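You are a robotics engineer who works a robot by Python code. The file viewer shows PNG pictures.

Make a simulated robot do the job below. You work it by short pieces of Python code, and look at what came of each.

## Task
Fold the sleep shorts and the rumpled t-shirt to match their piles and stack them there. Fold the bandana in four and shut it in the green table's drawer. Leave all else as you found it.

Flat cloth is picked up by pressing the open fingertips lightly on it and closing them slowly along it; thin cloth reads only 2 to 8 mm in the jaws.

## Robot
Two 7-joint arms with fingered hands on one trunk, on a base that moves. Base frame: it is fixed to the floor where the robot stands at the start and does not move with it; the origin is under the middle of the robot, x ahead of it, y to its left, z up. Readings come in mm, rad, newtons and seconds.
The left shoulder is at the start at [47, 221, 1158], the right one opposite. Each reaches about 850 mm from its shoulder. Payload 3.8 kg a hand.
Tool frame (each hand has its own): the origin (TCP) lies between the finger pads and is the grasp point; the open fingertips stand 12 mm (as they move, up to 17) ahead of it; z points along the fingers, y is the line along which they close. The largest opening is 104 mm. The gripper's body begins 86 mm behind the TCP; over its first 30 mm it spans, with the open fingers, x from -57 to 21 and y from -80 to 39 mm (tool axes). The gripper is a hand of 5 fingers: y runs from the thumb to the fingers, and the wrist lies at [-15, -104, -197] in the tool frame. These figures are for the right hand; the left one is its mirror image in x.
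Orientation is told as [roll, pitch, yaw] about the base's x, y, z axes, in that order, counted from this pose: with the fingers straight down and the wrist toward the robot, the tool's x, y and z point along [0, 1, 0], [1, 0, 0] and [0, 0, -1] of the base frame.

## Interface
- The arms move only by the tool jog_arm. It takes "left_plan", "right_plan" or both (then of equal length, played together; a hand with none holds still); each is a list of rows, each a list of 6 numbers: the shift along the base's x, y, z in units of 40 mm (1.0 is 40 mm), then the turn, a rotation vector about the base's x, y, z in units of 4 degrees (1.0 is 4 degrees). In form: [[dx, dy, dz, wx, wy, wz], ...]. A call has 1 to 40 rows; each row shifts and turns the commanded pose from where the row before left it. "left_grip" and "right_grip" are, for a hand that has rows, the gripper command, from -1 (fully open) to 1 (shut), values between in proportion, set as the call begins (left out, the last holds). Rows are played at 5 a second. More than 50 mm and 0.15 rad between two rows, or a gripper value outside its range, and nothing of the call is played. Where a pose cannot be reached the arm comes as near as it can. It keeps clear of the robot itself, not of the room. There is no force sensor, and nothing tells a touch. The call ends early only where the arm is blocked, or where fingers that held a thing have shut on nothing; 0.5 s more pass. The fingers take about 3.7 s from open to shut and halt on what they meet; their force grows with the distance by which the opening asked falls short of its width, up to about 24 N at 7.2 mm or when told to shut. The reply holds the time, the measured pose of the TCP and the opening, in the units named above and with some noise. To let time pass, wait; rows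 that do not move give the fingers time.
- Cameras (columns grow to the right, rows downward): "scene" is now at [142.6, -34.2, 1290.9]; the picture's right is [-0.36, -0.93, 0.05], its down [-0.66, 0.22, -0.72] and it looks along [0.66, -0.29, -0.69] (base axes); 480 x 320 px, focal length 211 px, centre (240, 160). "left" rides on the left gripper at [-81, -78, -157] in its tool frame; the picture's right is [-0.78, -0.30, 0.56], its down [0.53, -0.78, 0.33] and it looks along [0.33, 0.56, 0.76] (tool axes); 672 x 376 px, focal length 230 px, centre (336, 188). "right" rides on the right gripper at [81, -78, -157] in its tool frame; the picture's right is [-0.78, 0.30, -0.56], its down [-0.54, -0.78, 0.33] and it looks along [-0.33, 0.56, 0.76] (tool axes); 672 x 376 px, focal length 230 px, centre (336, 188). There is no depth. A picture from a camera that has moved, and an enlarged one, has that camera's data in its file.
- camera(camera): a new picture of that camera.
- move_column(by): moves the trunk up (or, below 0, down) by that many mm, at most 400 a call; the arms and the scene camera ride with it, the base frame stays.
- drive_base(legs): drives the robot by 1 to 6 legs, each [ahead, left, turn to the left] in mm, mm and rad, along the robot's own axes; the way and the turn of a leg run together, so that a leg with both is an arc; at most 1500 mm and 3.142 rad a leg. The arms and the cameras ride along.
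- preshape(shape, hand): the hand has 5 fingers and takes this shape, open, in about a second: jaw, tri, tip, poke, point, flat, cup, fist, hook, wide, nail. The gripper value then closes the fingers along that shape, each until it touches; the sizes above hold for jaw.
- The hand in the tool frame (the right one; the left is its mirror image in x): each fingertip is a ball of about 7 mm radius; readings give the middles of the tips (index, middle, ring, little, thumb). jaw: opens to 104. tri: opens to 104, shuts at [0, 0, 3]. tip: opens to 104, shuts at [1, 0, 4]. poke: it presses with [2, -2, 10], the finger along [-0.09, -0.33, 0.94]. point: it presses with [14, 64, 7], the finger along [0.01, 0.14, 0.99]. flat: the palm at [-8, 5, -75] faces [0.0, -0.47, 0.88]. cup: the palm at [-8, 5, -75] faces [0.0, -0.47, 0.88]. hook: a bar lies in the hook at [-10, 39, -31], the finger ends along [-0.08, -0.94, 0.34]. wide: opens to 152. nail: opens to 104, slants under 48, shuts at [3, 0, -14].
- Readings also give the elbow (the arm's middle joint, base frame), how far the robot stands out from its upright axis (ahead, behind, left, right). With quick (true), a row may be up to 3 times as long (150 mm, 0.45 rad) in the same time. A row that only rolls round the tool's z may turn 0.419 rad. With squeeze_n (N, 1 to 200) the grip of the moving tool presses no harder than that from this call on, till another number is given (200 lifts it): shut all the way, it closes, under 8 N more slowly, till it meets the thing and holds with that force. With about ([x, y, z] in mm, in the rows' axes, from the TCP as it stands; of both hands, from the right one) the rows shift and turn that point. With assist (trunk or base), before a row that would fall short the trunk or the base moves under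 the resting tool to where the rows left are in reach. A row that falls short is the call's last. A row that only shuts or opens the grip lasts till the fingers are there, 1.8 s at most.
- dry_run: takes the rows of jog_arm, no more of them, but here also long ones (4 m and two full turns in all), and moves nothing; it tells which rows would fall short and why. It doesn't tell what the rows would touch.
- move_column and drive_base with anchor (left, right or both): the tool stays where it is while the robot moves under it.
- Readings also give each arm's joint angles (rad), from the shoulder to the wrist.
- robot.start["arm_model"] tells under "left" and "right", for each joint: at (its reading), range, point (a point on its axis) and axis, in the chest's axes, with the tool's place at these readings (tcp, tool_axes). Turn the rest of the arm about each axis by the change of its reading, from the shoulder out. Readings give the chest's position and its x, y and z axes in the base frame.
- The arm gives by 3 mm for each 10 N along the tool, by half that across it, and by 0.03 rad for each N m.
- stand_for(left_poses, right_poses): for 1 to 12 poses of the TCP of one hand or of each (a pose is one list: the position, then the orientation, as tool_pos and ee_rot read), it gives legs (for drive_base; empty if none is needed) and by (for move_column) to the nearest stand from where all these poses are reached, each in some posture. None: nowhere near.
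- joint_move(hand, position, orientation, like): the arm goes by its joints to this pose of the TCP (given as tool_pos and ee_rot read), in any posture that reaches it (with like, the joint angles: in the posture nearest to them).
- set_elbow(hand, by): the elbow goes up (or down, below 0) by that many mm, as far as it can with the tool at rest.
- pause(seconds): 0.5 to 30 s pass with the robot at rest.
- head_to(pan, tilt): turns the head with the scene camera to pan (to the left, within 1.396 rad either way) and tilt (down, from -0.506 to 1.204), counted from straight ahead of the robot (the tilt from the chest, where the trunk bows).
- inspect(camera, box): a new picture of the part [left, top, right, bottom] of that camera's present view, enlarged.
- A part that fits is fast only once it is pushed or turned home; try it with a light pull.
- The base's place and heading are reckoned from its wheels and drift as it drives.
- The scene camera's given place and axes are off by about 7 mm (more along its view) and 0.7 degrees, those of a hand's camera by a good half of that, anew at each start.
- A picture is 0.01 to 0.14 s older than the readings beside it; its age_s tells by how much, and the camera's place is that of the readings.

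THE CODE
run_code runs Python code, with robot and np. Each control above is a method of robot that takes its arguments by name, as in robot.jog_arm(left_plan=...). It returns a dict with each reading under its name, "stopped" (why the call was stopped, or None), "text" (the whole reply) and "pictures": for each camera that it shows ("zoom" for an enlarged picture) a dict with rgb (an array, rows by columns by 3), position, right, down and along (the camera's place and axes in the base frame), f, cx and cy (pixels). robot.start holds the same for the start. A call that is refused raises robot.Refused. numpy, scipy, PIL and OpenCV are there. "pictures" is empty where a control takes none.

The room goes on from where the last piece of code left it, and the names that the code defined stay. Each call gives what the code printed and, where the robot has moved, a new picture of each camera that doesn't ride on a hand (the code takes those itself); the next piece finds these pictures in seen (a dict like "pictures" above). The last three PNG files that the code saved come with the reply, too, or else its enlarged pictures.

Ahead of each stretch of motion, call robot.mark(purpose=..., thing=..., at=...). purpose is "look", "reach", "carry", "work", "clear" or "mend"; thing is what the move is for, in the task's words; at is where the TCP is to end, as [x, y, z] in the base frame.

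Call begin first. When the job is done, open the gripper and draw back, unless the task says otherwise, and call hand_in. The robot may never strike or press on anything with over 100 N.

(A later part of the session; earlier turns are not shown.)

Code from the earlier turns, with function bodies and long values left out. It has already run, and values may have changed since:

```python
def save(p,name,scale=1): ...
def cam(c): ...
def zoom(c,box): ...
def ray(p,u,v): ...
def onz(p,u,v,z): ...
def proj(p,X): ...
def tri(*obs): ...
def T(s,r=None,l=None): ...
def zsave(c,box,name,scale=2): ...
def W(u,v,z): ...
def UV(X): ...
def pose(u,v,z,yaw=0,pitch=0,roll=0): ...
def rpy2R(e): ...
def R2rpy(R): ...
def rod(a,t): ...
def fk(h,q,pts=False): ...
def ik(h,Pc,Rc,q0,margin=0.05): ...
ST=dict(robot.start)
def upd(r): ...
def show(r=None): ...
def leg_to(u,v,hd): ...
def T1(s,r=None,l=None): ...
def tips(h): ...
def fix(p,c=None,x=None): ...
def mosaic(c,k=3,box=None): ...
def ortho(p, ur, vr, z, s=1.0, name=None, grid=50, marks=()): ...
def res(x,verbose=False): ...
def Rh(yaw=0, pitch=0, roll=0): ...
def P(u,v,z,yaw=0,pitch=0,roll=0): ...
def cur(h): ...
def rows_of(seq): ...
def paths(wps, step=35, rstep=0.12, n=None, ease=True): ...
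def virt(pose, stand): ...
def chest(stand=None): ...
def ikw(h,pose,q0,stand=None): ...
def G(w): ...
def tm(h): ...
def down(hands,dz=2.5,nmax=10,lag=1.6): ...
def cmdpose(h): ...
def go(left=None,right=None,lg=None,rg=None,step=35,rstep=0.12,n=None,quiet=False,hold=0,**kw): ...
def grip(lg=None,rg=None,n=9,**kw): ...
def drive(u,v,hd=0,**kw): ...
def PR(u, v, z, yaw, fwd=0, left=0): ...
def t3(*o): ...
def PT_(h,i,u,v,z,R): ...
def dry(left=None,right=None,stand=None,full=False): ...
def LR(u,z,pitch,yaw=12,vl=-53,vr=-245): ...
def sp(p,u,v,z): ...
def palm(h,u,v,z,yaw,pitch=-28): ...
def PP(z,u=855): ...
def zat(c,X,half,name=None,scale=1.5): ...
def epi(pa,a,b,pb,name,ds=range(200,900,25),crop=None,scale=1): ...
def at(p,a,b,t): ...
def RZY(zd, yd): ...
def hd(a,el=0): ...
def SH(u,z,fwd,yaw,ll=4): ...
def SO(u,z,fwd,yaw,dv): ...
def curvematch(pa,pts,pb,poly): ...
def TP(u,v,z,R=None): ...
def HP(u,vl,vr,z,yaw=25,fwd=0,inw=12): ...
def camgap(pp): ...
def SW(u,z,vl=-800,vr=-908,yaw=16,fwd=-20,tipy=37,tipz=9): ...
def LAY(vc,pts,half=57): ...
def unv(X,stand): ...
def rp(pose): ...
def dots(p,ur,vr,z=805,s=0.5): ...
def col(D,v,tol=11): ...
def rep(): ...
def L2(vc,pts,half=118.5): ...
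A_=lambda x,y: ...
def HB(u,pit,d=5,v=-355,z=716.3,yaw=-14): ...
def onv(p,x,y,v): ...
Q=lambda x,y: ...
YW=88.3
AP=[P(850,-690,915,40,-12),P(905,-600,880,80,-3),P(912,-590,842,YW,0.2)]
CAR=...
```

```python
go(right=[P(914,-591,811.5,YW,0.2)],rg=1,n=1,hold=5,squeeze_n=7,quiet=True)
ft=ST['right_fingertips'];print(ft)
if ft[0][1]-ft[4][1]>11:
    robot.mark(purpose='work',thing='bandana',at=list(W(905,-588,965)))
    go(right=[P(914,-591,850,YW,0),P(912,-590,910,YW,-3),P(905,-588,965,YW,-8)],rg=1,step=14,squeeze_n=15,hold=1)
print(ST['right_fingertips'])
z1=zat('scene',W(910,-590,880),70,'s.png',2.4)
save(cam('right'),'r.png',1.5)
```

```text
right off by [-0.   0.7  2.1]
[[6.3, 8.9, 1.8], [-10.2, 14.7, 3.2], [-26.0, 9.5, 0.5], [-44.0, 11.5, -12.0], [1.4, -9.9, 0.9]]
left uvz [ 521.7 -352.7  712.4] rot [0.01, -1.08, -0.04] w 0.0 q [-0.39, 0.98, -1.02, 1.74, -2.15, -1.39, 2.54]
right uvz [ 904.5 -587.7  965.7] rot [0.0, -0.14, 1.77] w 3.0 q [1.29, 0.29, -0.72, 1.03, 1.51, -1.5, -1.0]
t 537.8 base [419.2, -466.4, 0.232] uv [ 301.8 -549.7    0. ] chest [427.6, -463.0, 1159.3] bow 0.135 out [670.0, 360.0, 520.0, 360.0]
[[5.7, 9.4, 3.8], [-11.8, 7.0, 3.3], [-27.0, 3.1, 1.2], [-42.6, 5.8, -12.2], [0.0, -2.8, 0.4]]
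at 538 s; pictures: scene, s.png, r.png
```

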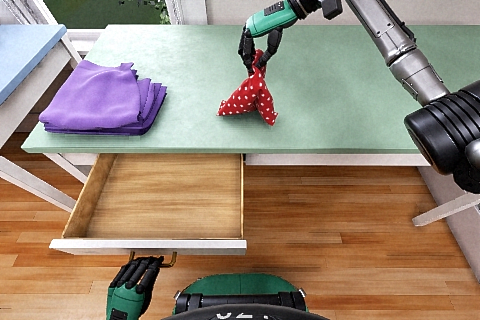

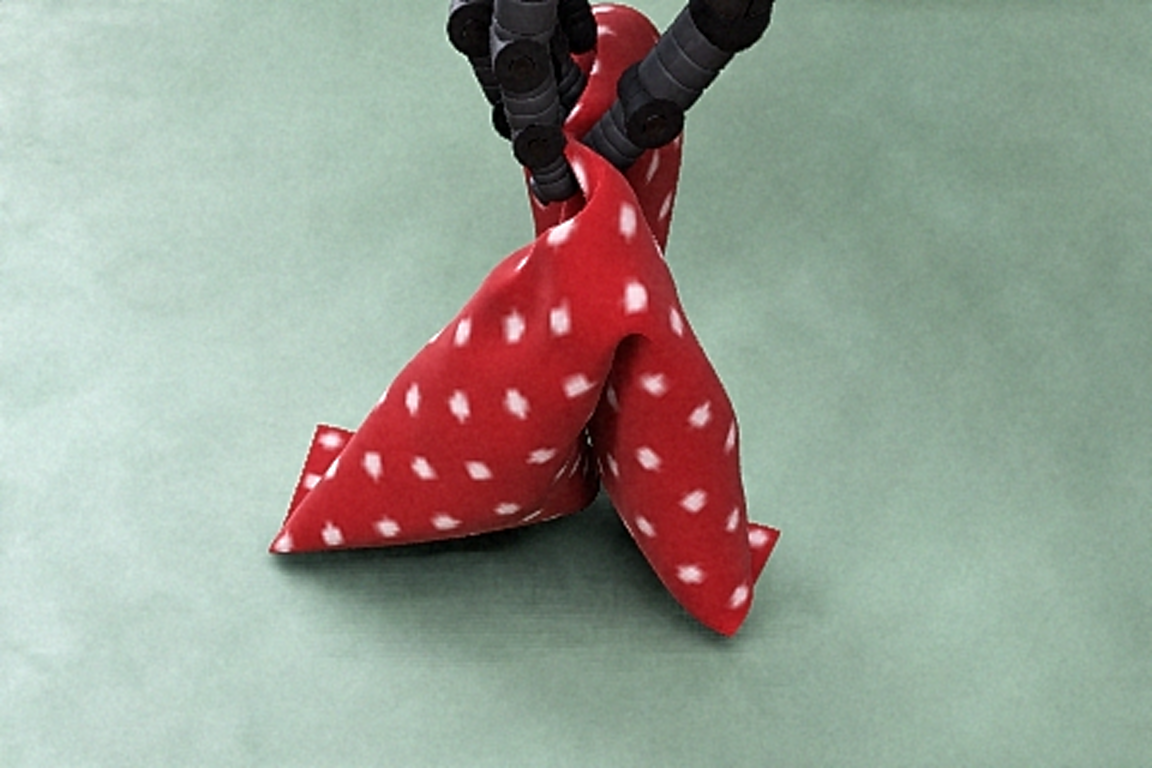

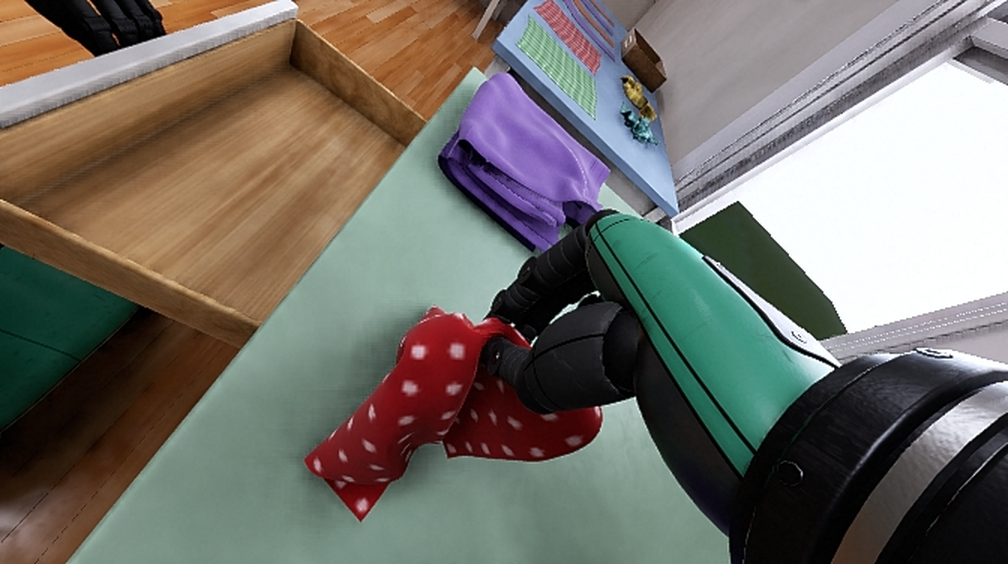

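```python
robot.mark(purpose='mend',thing='bandana',at=list(W(925,-572,830)))
go(right=[P(913,-572,925,YW,-3),P(922,-566,885,YW,0)],step=11)
z1=zat('scene',W(900,-580,830),70,'s.png',2.4)
save(cam('right'),'r.png',1.5)
```

```text
left uvz [ 521.6 -353.1  712.3] rot [0.01, -1.08, -0.04] w 0.0 q [-0.39, 0.97, -1.02, 1.74, -2.15, -1.39, 2.54]
right uvz [ 921.5 -565.7  885.2] rot [-0.0, -0.0, 1.77] w 3.0 q [1.3, 0.14, -0.82, 0.79, 1.38, -1.41, -1.12]
t 540.4 base [419.2, -466.5, 0.232] uv [ 301.8 -549.8    0. ] chest [427.6, -463.0, 1159.3] bow 0.135 out [680.0, 360.0, 520.0, 320.0]
at 540 s; pictures: scene, s.png, r.png
```

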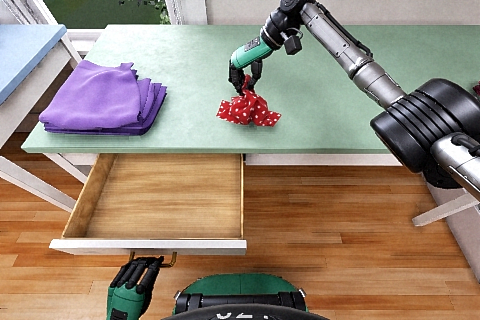

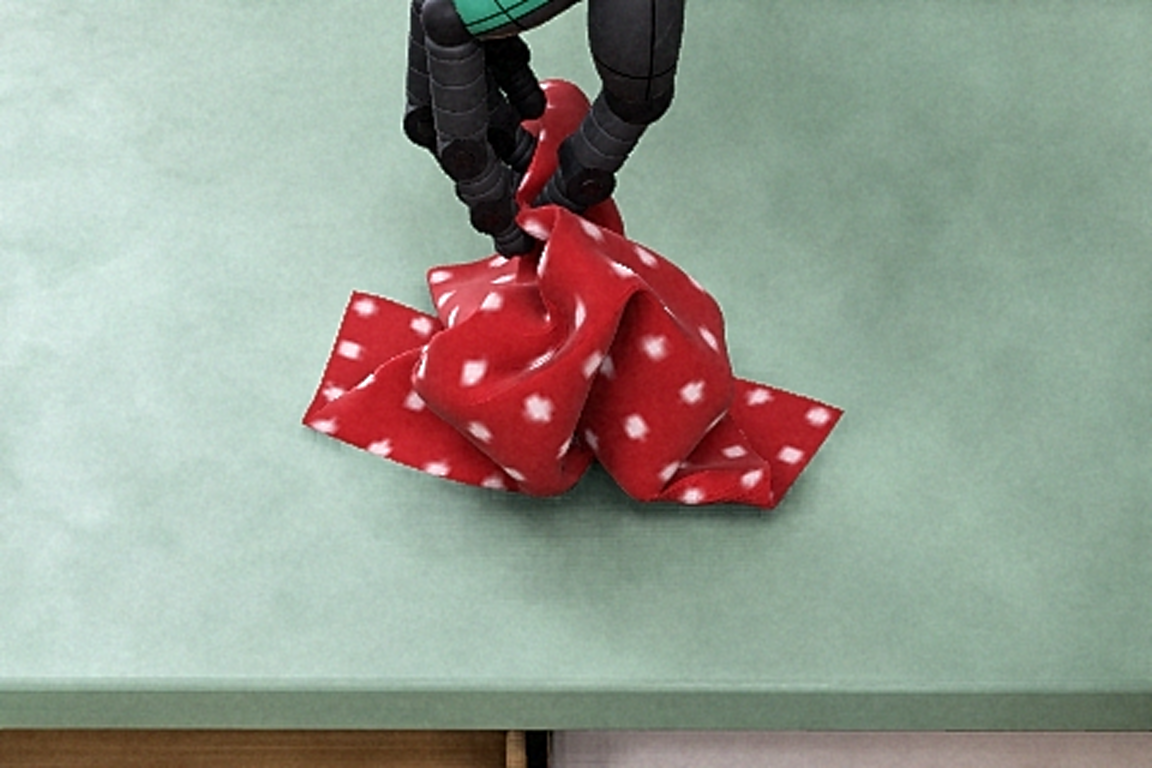

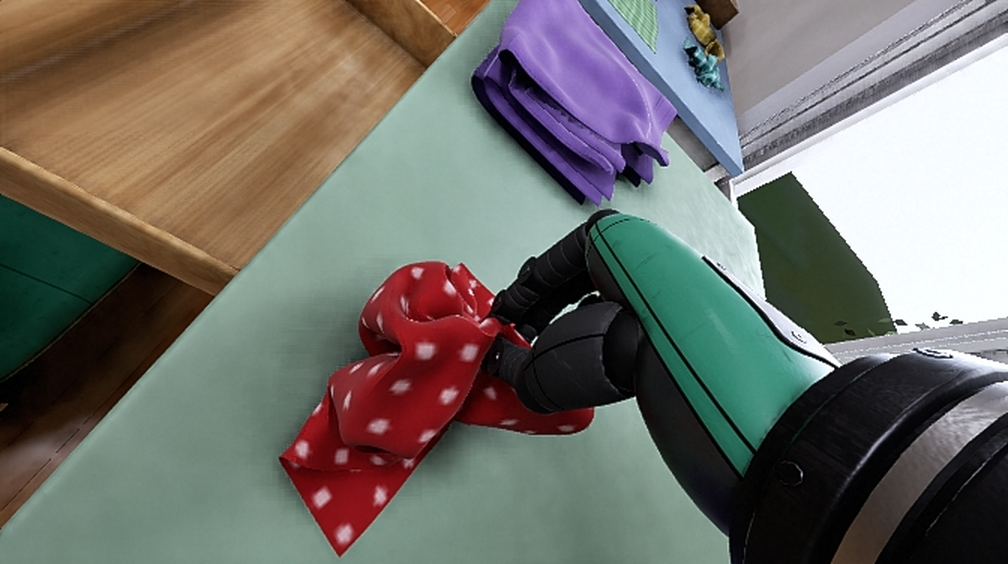

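```python
for nm,x,y in(('corner L',355,293),('tip L',303,423),('edge L',440,318),('corner R',843,412),('tip R',773,508),('edge R',735,378)): print(nm,UV(onz(z1,x,y,806)))
LL=[HB(518,-62,v=-352.5,z=715,yaw=-15),HB(494,-62,v=-345,z=722,yaw=-18),P(500,-325,795,-22,-52),P(640,-370,890,-15,-32),P(860,-440,900,-12,-12)]
RR=[P(918,-566,868,YW,0),P(918,-566,868,YW,0),P(918,-575,915,YW-6,-2),P(905,-650,935,50,-6),P(880,-730,915,10,-8)]
dry(LL,RR)
```

```text
corner L [ 976.4 -497.2  806. ]
tip L [ 906.1 -480.4  806. ]
edge L [ 961.8 -530.5  806. ]
corner R [ 909.2 -679.9  806. ]
tip R [ 862.1 -649.3  806. ]
edge R [ 927.6 -641.5  806. ]
left hand would fall short: row 4, 5 (row 4: joint 4 at its end (1 is at the shoulder); short by 96.0 mm and 0.209 rad; another posture of the arm reaches the last pose; with assist the robot looks for a place from which the rows are in reach)
at 540 s; pictures: scene
```

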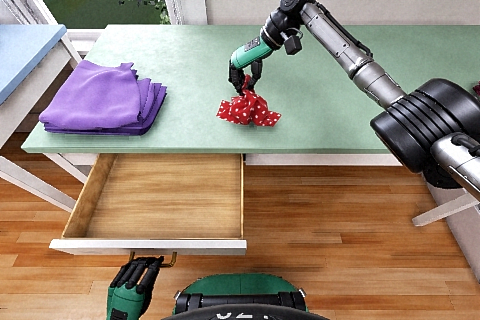

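```python
RR=[P(880,-550,925,YW-6,0),P(815,-530,955,YW-15,0)]
LL=[HB(494,-62,v=-345,z=722,yaw=-18),P(500,-325,800,-22,-58),P(600,-320,828,-18,-58),P(760,-330,925,-15,-42)]
print(dry(None,RR),dry(LL,None))
robot.mark(purpose='mend',thing='bandana',at=list(RR[-1][0]))
go(right=RR,step=14)
z1=zat('scene',W(890,-570,840),70,'s.png',2.4)
save(cam('right'),'r.png',1.5)
```

```text
every row is in reach
every row is in reach
True True
left uvz [ 521.7 -352.8  712.4] rot [0.01, -1.08, -0.04] w 0.0 q [-0.39, 0.97, -1.02, 1.74, -2.15, -1.39, 2.54]
right uvz [ 814.1 -530.1  955.3] rot [0.0, 0.0, 1.51] w 3.0 q [1.15, 0.39, -0.85, 1.63, 1.24, -1.42, -0.32]
t 543.3 base [419.2, -466.4, 0.232] uv [ 301.8 -549.7    0. ] chest [427.5, -463.1, 1159.2] bow 0.135 out [580.0, 360.0, 520.0, 390.0]
at 544 s; pictures: scene, s.png, r.png
```

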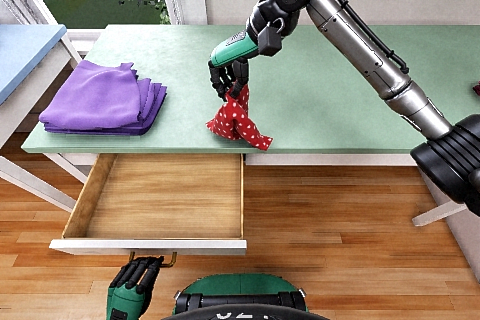

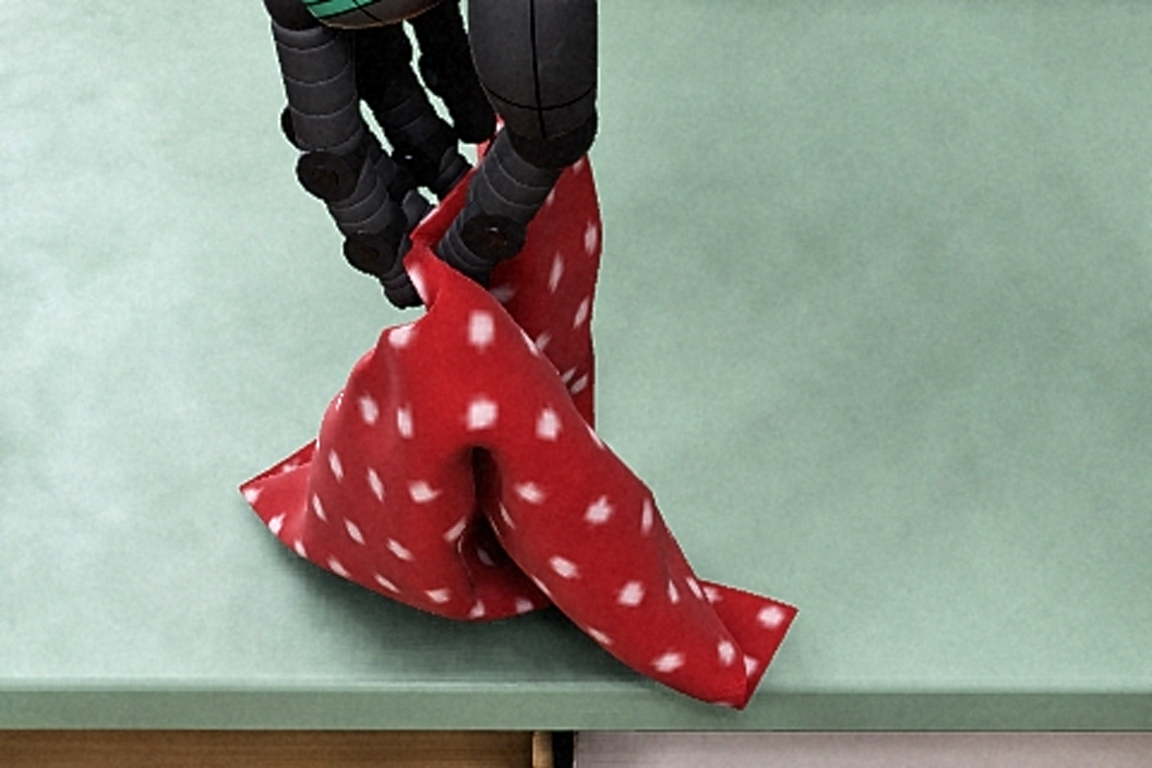

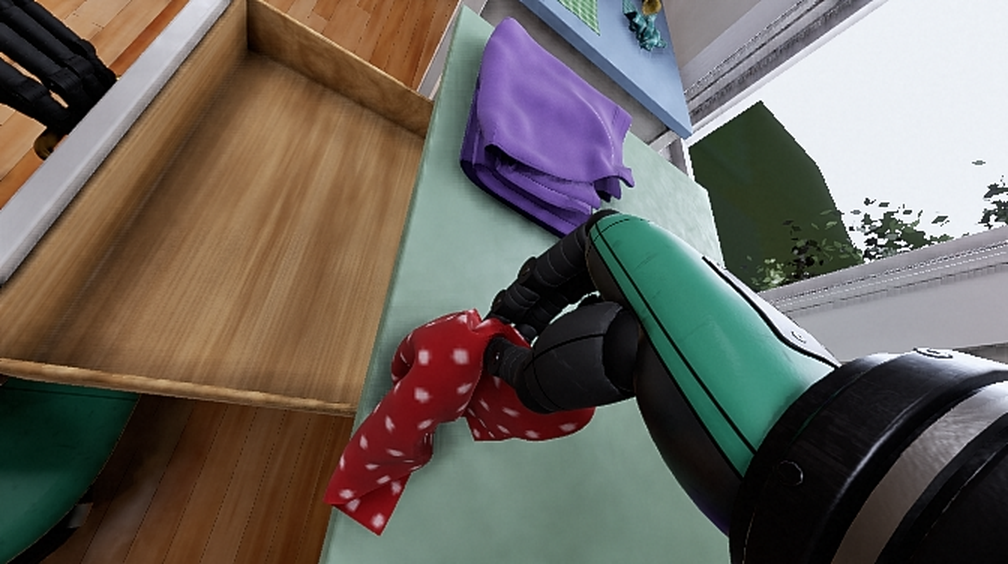

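```python
RR=[PR(830,-560,1020,80,4,0),PR(850,-600,1100,88,10,0)]
if dry(None,RR):
    robot.mark(purpose='mend',thing='bandana',at=list(RR[-1][0]))
    go(right=RR,step=22,hold=2)
z1=zat('scene',W(850,-600,960),110,'s.png',2.4)
pr=fix(cam('right'),'right');save(pr,'r.png',1.5)
```

```text
every row is in reach
left uvz [ 521.2 -352.9  711.4] rot [0.0, -1.08, -0.04] w 0.0 q [-0.39, 0.97, -1.02, 1.74, -2.15, -1.39, 2.54]
right uvz [ 849.8 -598.9 1100.3] rot [-0.18, -0.01, 1.77] w 3.0 q [1.43, 0.42, -0.71, 1.46, 1.48, -1.64, -0.69]
t 546.6 base [419.1, -466.5, 0.232] uv [ 301.7 -549.8    0. ] chest [427.4, -462.8, 1159.6] bow 0.134 out [600.0, 360.0, 520.0, 400.0]
at 547 s; pictures: scene, s.png, r.png
```

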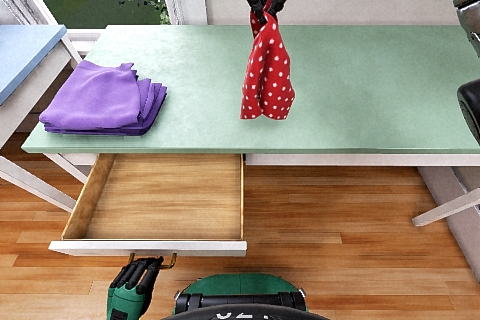

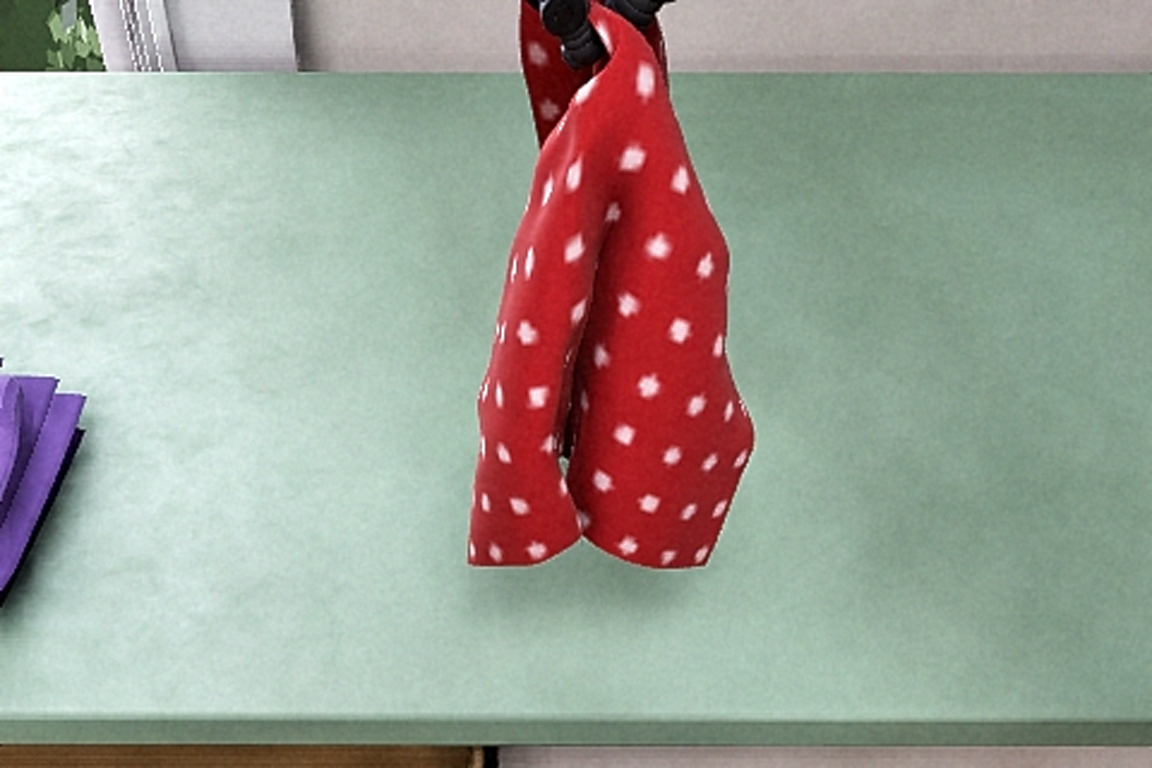

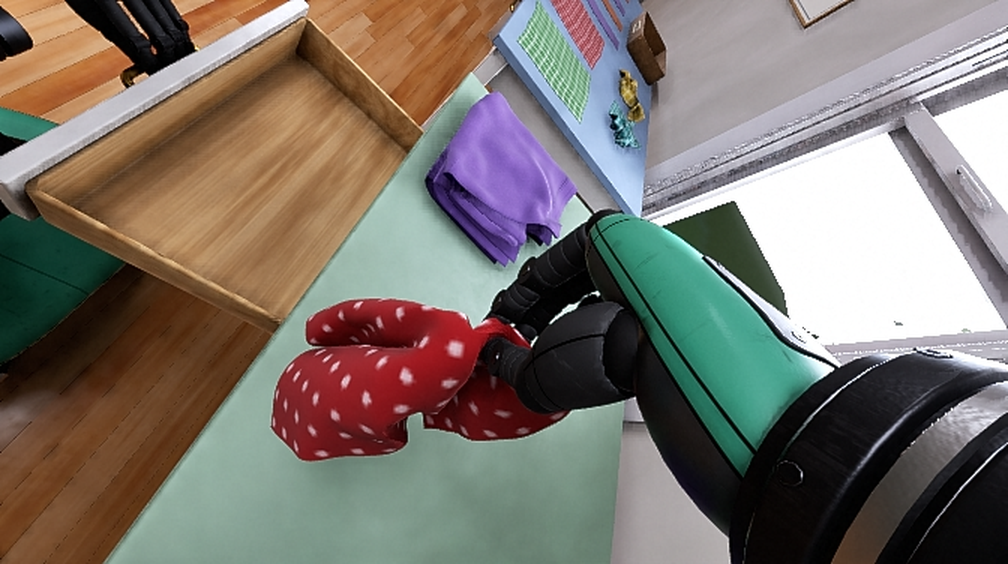

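```python
pl=fix(cam('left'),'left');save(pl,'l.png',1.5)
print(UV(pl['position']))
for zz in(830,845,860): print(zz,UV(onz(z1,470,563,zz)),UV(onz(z1,707,566,zz)))
zl=zat('left',W(820,-580,930),110,'l2.png',1.6)
zr=zat('right',W(820,-600,880),110,'r.png',1.6)
```

```text
[ 333.6 -382.8  712.6]
830 [ 871.4 -554.4  830. ] [ 867.5 -682.9  830. ]
845 [ 856.6 -554.1  845. ] [ 852.9 -678.2  845. ]
860 [ 841.8 -553.9  860. ] [ 838.3 -673.6  860. ]
at 547 s; pictures: l.png, l2.png, r.png
```

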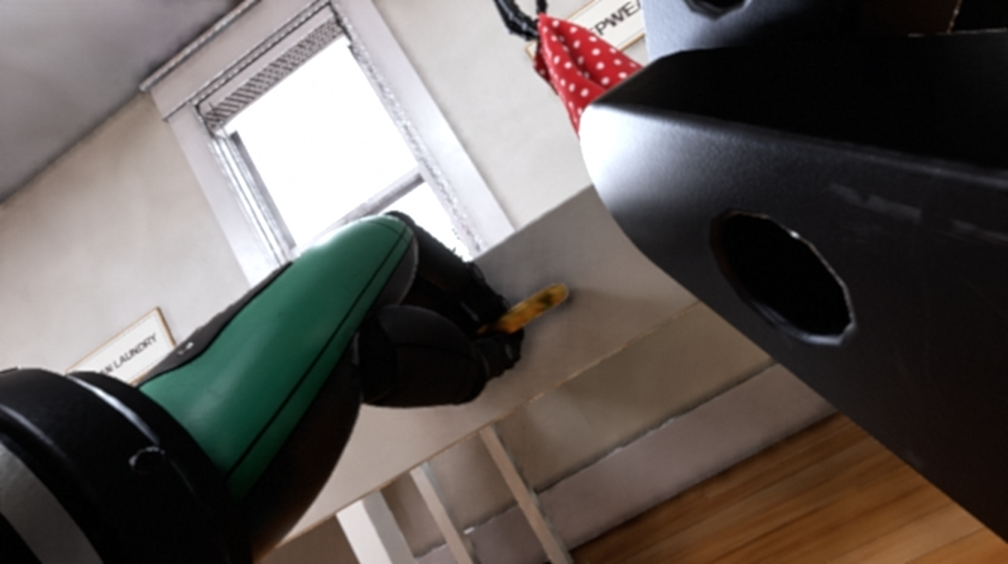

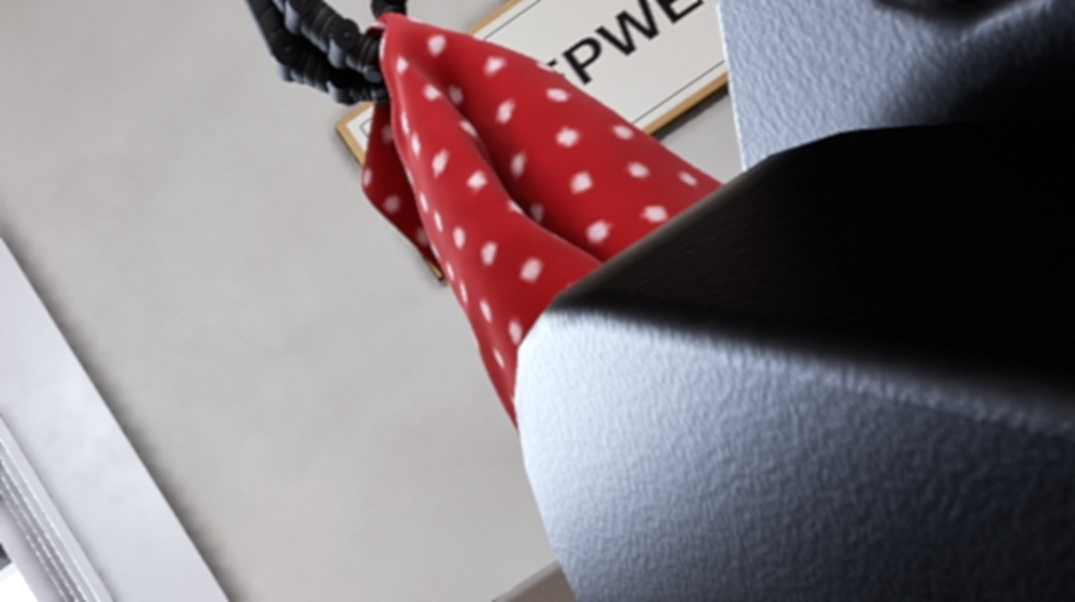

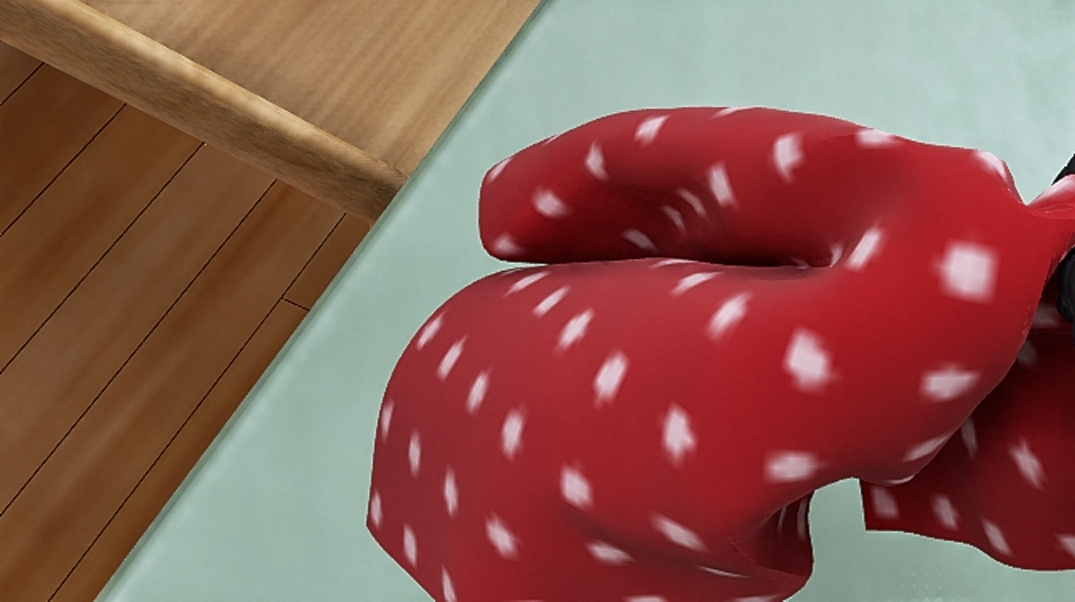

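```python
print('corner R',t3((z1,707,566),(zr,367,526)))
A=[PR(800,-580,1075,88,8,0),PR(798,-570,1022,88,8,0)]
B=[PR(870,-570,1000,88,13,0),PR(940,-570,955,88,19,0),PR(985,-570,890,88,25,0),PR(995,-570,845,88,28,0)]
if dry(None,A+B):
    robot.mark(purpose='mend',thing='bandana',at=list(B[-1][0]))
    go(right=A,step=16,hold=1)
z1=zat('scene',W(800,-580,880),110,'s.png',2.4)
pr=fix(cam('right'),'right');save(pr,'r.png',1.5)
```

```text
corner R (array([ 811.5, -666.2,  886.9]), array([2.4, 5.6]))
every row is in reach
left uvz [ 520.9 -353.1  711.3] rot [0.0, -1.08, -0.04] w 0.0 q [-0.39, 0.97, -1.02, 1.74, -2.15, -1.39, 2.54]
right uvz [ 797.  -569.5 1022.6] rot [-0.14, -0.0, 1.76] w 3.0 q [1.22, 0.48, -0.76, 1.74, 1.41, -1.54, -0.56]
t 549.2 base [419.1, -466.4, 0.232] uv [ 301.7 -549.7    0. ] chest [427.3, -463.0, 1159.7] bow 0.134 out [550.0, 360.0, 520.0, 420.0]
at 550 s; pictures: scene, s.png, r.png
```

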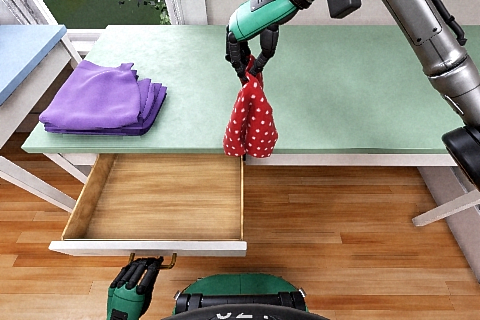

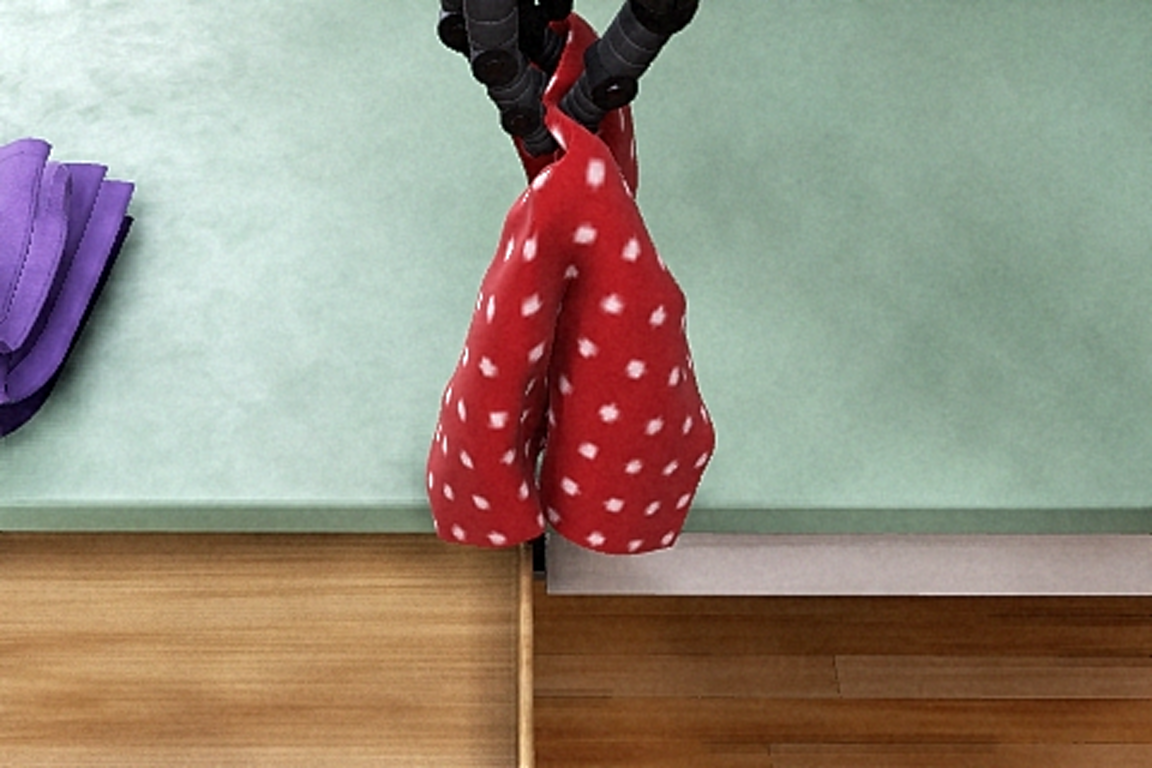

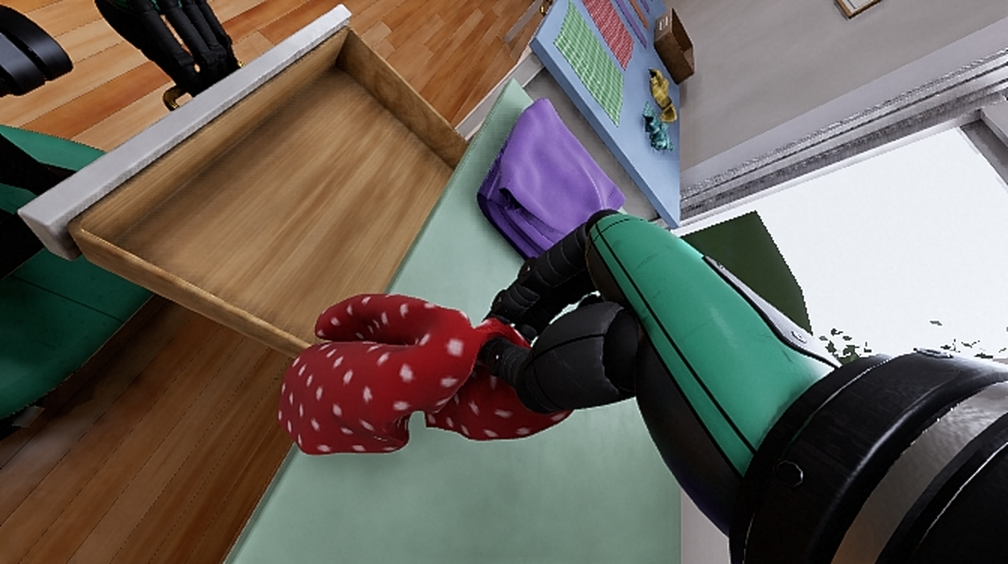

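```python
B=[PR(812,-570,1000,88,9,0),PR(870,-570,980,88,13,0),PR(925,-570,940,88,18,0)]
go(right=B,step=14)
z1=zat('scene',W(830,-580,840),80,'s.png',2.4)
pr=fix(cam('right'),'right');save(pr,'r.png',1.5)
```

```text
left uvz [ 520.9 -352.8  711.3] rot [0.01, -1.08, -0.04] w 0.0 q [-0.39, 0.97, -1.02, 1.74, -2.15, -1.39, 2.54]
right uvz [ 924.4 -569.6  940.3] rot [-0.31, -0.01, 1.77] w 3.0 q [1.21, 0.34, -0.82, 1.27, 1.27, -1.28, -0.99]
t 553.1 base [419.1, -466.4, 0.232] uv [ 301.7 -549.7    0. ] chest [427.3, -463.0, 1159.7] bow 0.134 out [670.0, 360.0, 520.0, 380.0]
at 554 s; pictures: scene, s.png, r.png
```

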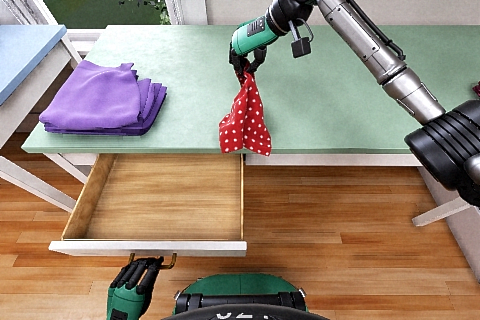

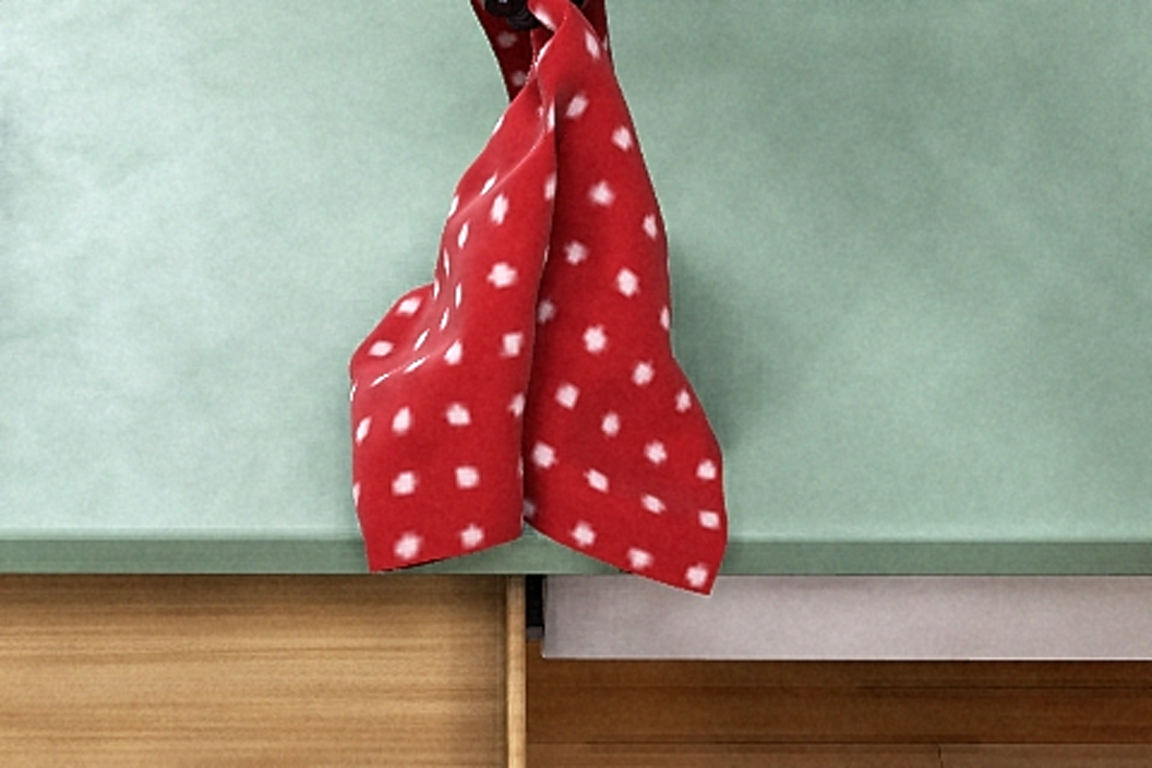

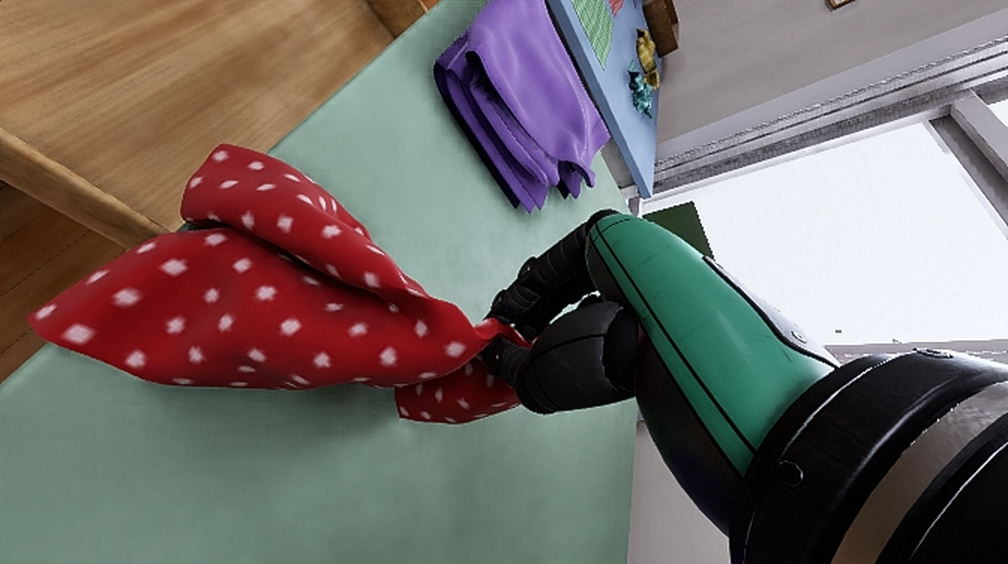

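```python
print(t3((z1,372,570),(pr,220/1.5,143/1.5)),t3((z1,710,595),(pr,27/1.5,319/1.5)))
LL=[HB(499,-62,v=-343,z=722,yaw=-18),P(500,-322,800,-22,-58),P(600,-380,832,-18,-58),P(715,-470,842,-15,-58)]
if dry(LL,None):
    robot.mark(purpose='mend',thing='bandana',at=list(LL[-1][0]))
    grip(lg=G(44),n=4,squeeze_n=15)
    go(LL,step=22)
    print(ST['right_fingertips'])
    z1=zat('scene',W(790,-540,820),60,'s.png',2.4)
    pl=fix(cam('left'),'left');save(pl,'l.png',1.5)
    zl=zat('left',W(780,-520,815),80,'l2.png',1.6)
```

```text
(array([ 764.5, -505.4,  811.1]), array([5.8, 2.7])) (array([ 767.2, -631.1,  790.4]), array([1.9, 1.6]))
every row is in reach
widths 43.9 3.0
left uvz [ 715.4 -470.3  842.5] rot [-0.0, -1.01, -0.03] w 44.2 q [-0.06, 0.8, -0.84, 2.18, -1.52, -0.78, 1.88]
right uvz [ 923.6 -569.9  940.9] rot [-0.31, -0.01, 1.77] w 3.0 q [1.21, 0.34, -0.82, 1.28, 1.26, -1.28, -0.99]
t 560.7 base [419.1, -466.5, 0.232] uv [ 301.7 -549.8    0. ] chest [426.7, -463.4, 1159.8] bow 0.133 out [670.0, 360.0, 490.0, 380.0]
[[5.7, 9.4, 3.8], [-11.8, 7.0, 3.3], [-27.0, 3.1, 1.2], [-42.6, 5.8, -12.2], [0.0, -2.8, 0.4]]
at 561 s; pictures: scene, s.png, l.png, l2.png
```

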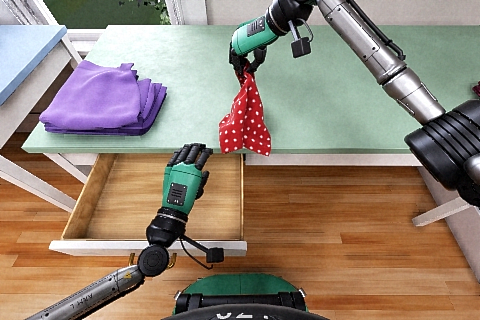

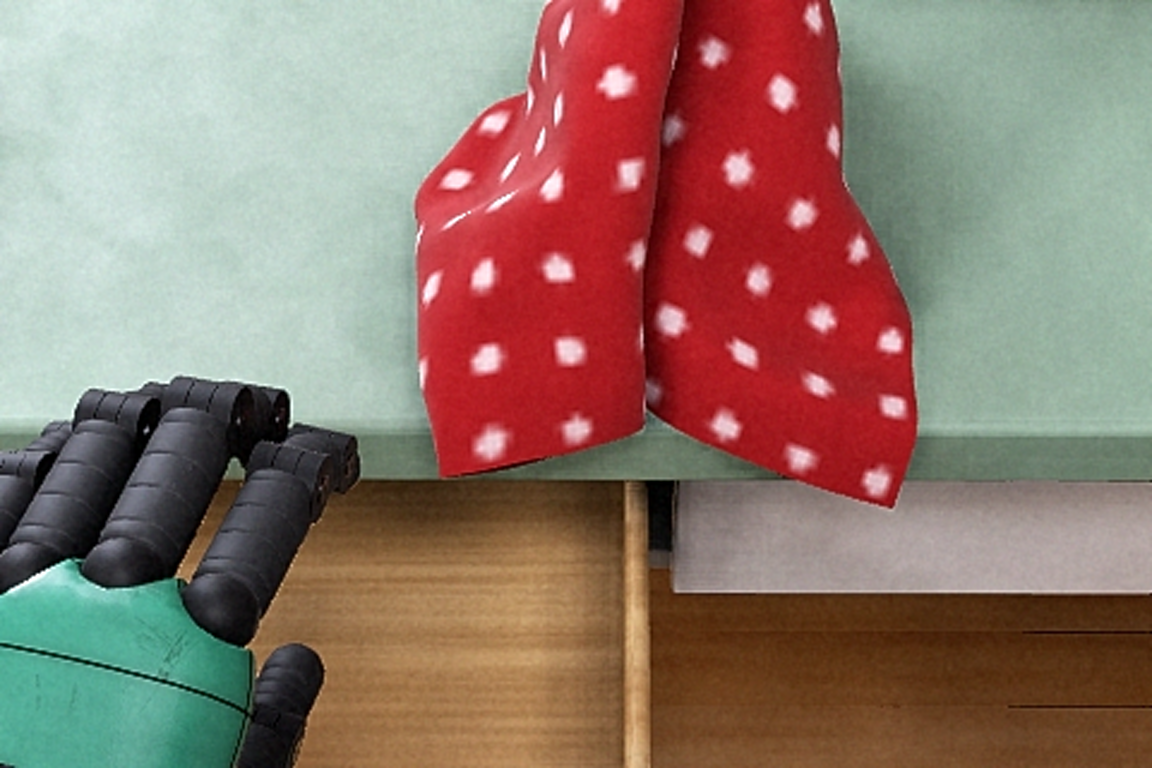

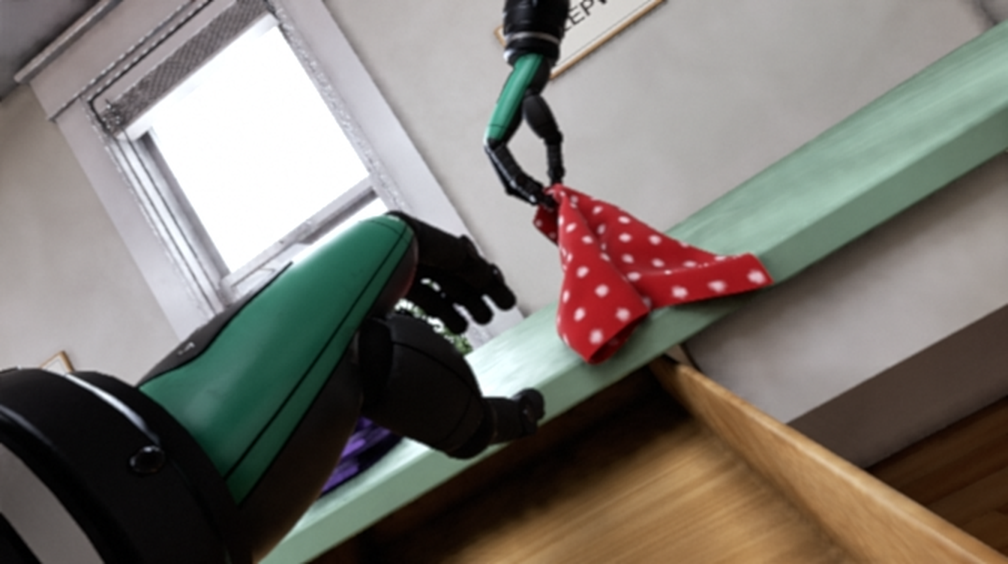

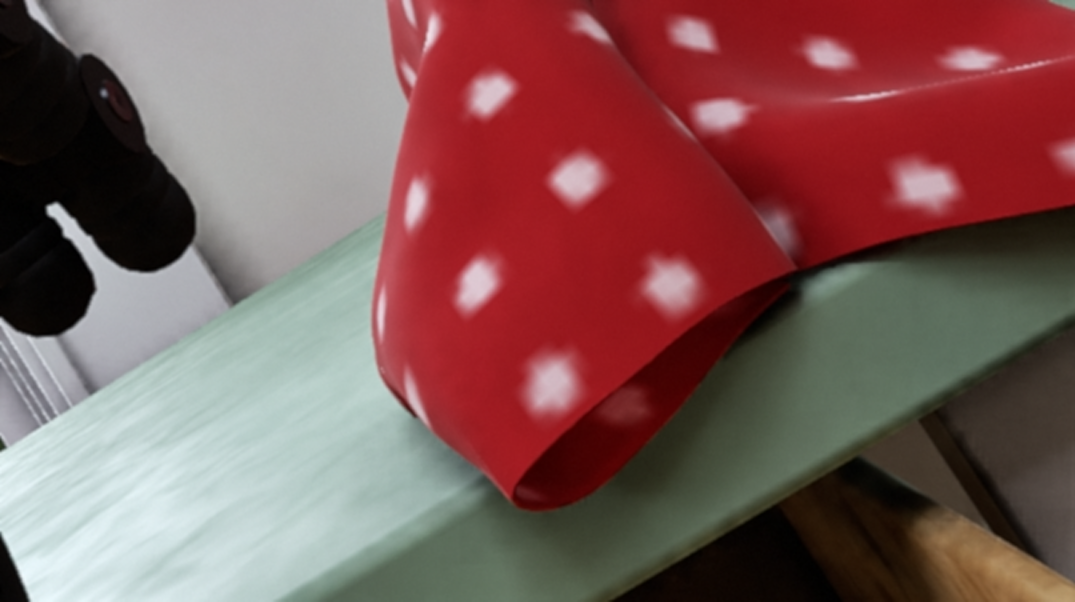

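```python
B=[PR(950,-570,895,88,22,0),PR(968,-570,850,88,25,0)]
C=[PR(965,-575,905,86,20,0),PR(880,-660,935,50,12,0),P(760,-680,890,18,-40),P(722,-628,828,10,-58)]
Lw=[P(715,-440,848,-15,-58),P(715,-400,855,-15,-57),P(720,-370,860,-15,-56),P(720,-360,860,-15,-56)]
if dry(None,B+C):
    robot.mark(purpose='mend',thing='bandana',at=list(B[-1][0]))
    go(right=B,step=14,quiet=True)
    grip(rg=G(44),n=5)
    robot.mark(purpose='mend',thing='bandana',at=list(C[-1][0]))
    go(Lw,C,rg=G(62),step=24,rstep=0.14)
    z1=zat('scene',W(850,-580,820),85,'s.png',2.4)
    pr=fix(cam('right'),'right');save(pr,'r.png',1.5)
    pl=fix(cam('left'),'left');save(pl,'l.png',1.5)
```

```text
every row is in reach
widths 44.2 43.7
left uvz [ 719.7 -360.   860.5] rot [0.01, -0.98, -0.04] w 44.2 q [-0.2, 1.24, -0.64, 2.27, -1.46, -0.85, 2.21]
right uvz [ 721.1 -626.9  828.4] rot [-0.0, -1.01, 0.41] w 61.0 q [-0.08, 0.7, -0.84, 2.12, -1.55, -0.83, 1.84]
t 570.4 base [419.1, -466.5, 0.232] uv [ 301.7 -549.8    0. ] chest [426.5, -463.1, 1158.6] bow 0.134 out [460.0, 360.0, 570.0, 470.0]
at 570 s; pictures: scene, s.png, r.png, l.png
```

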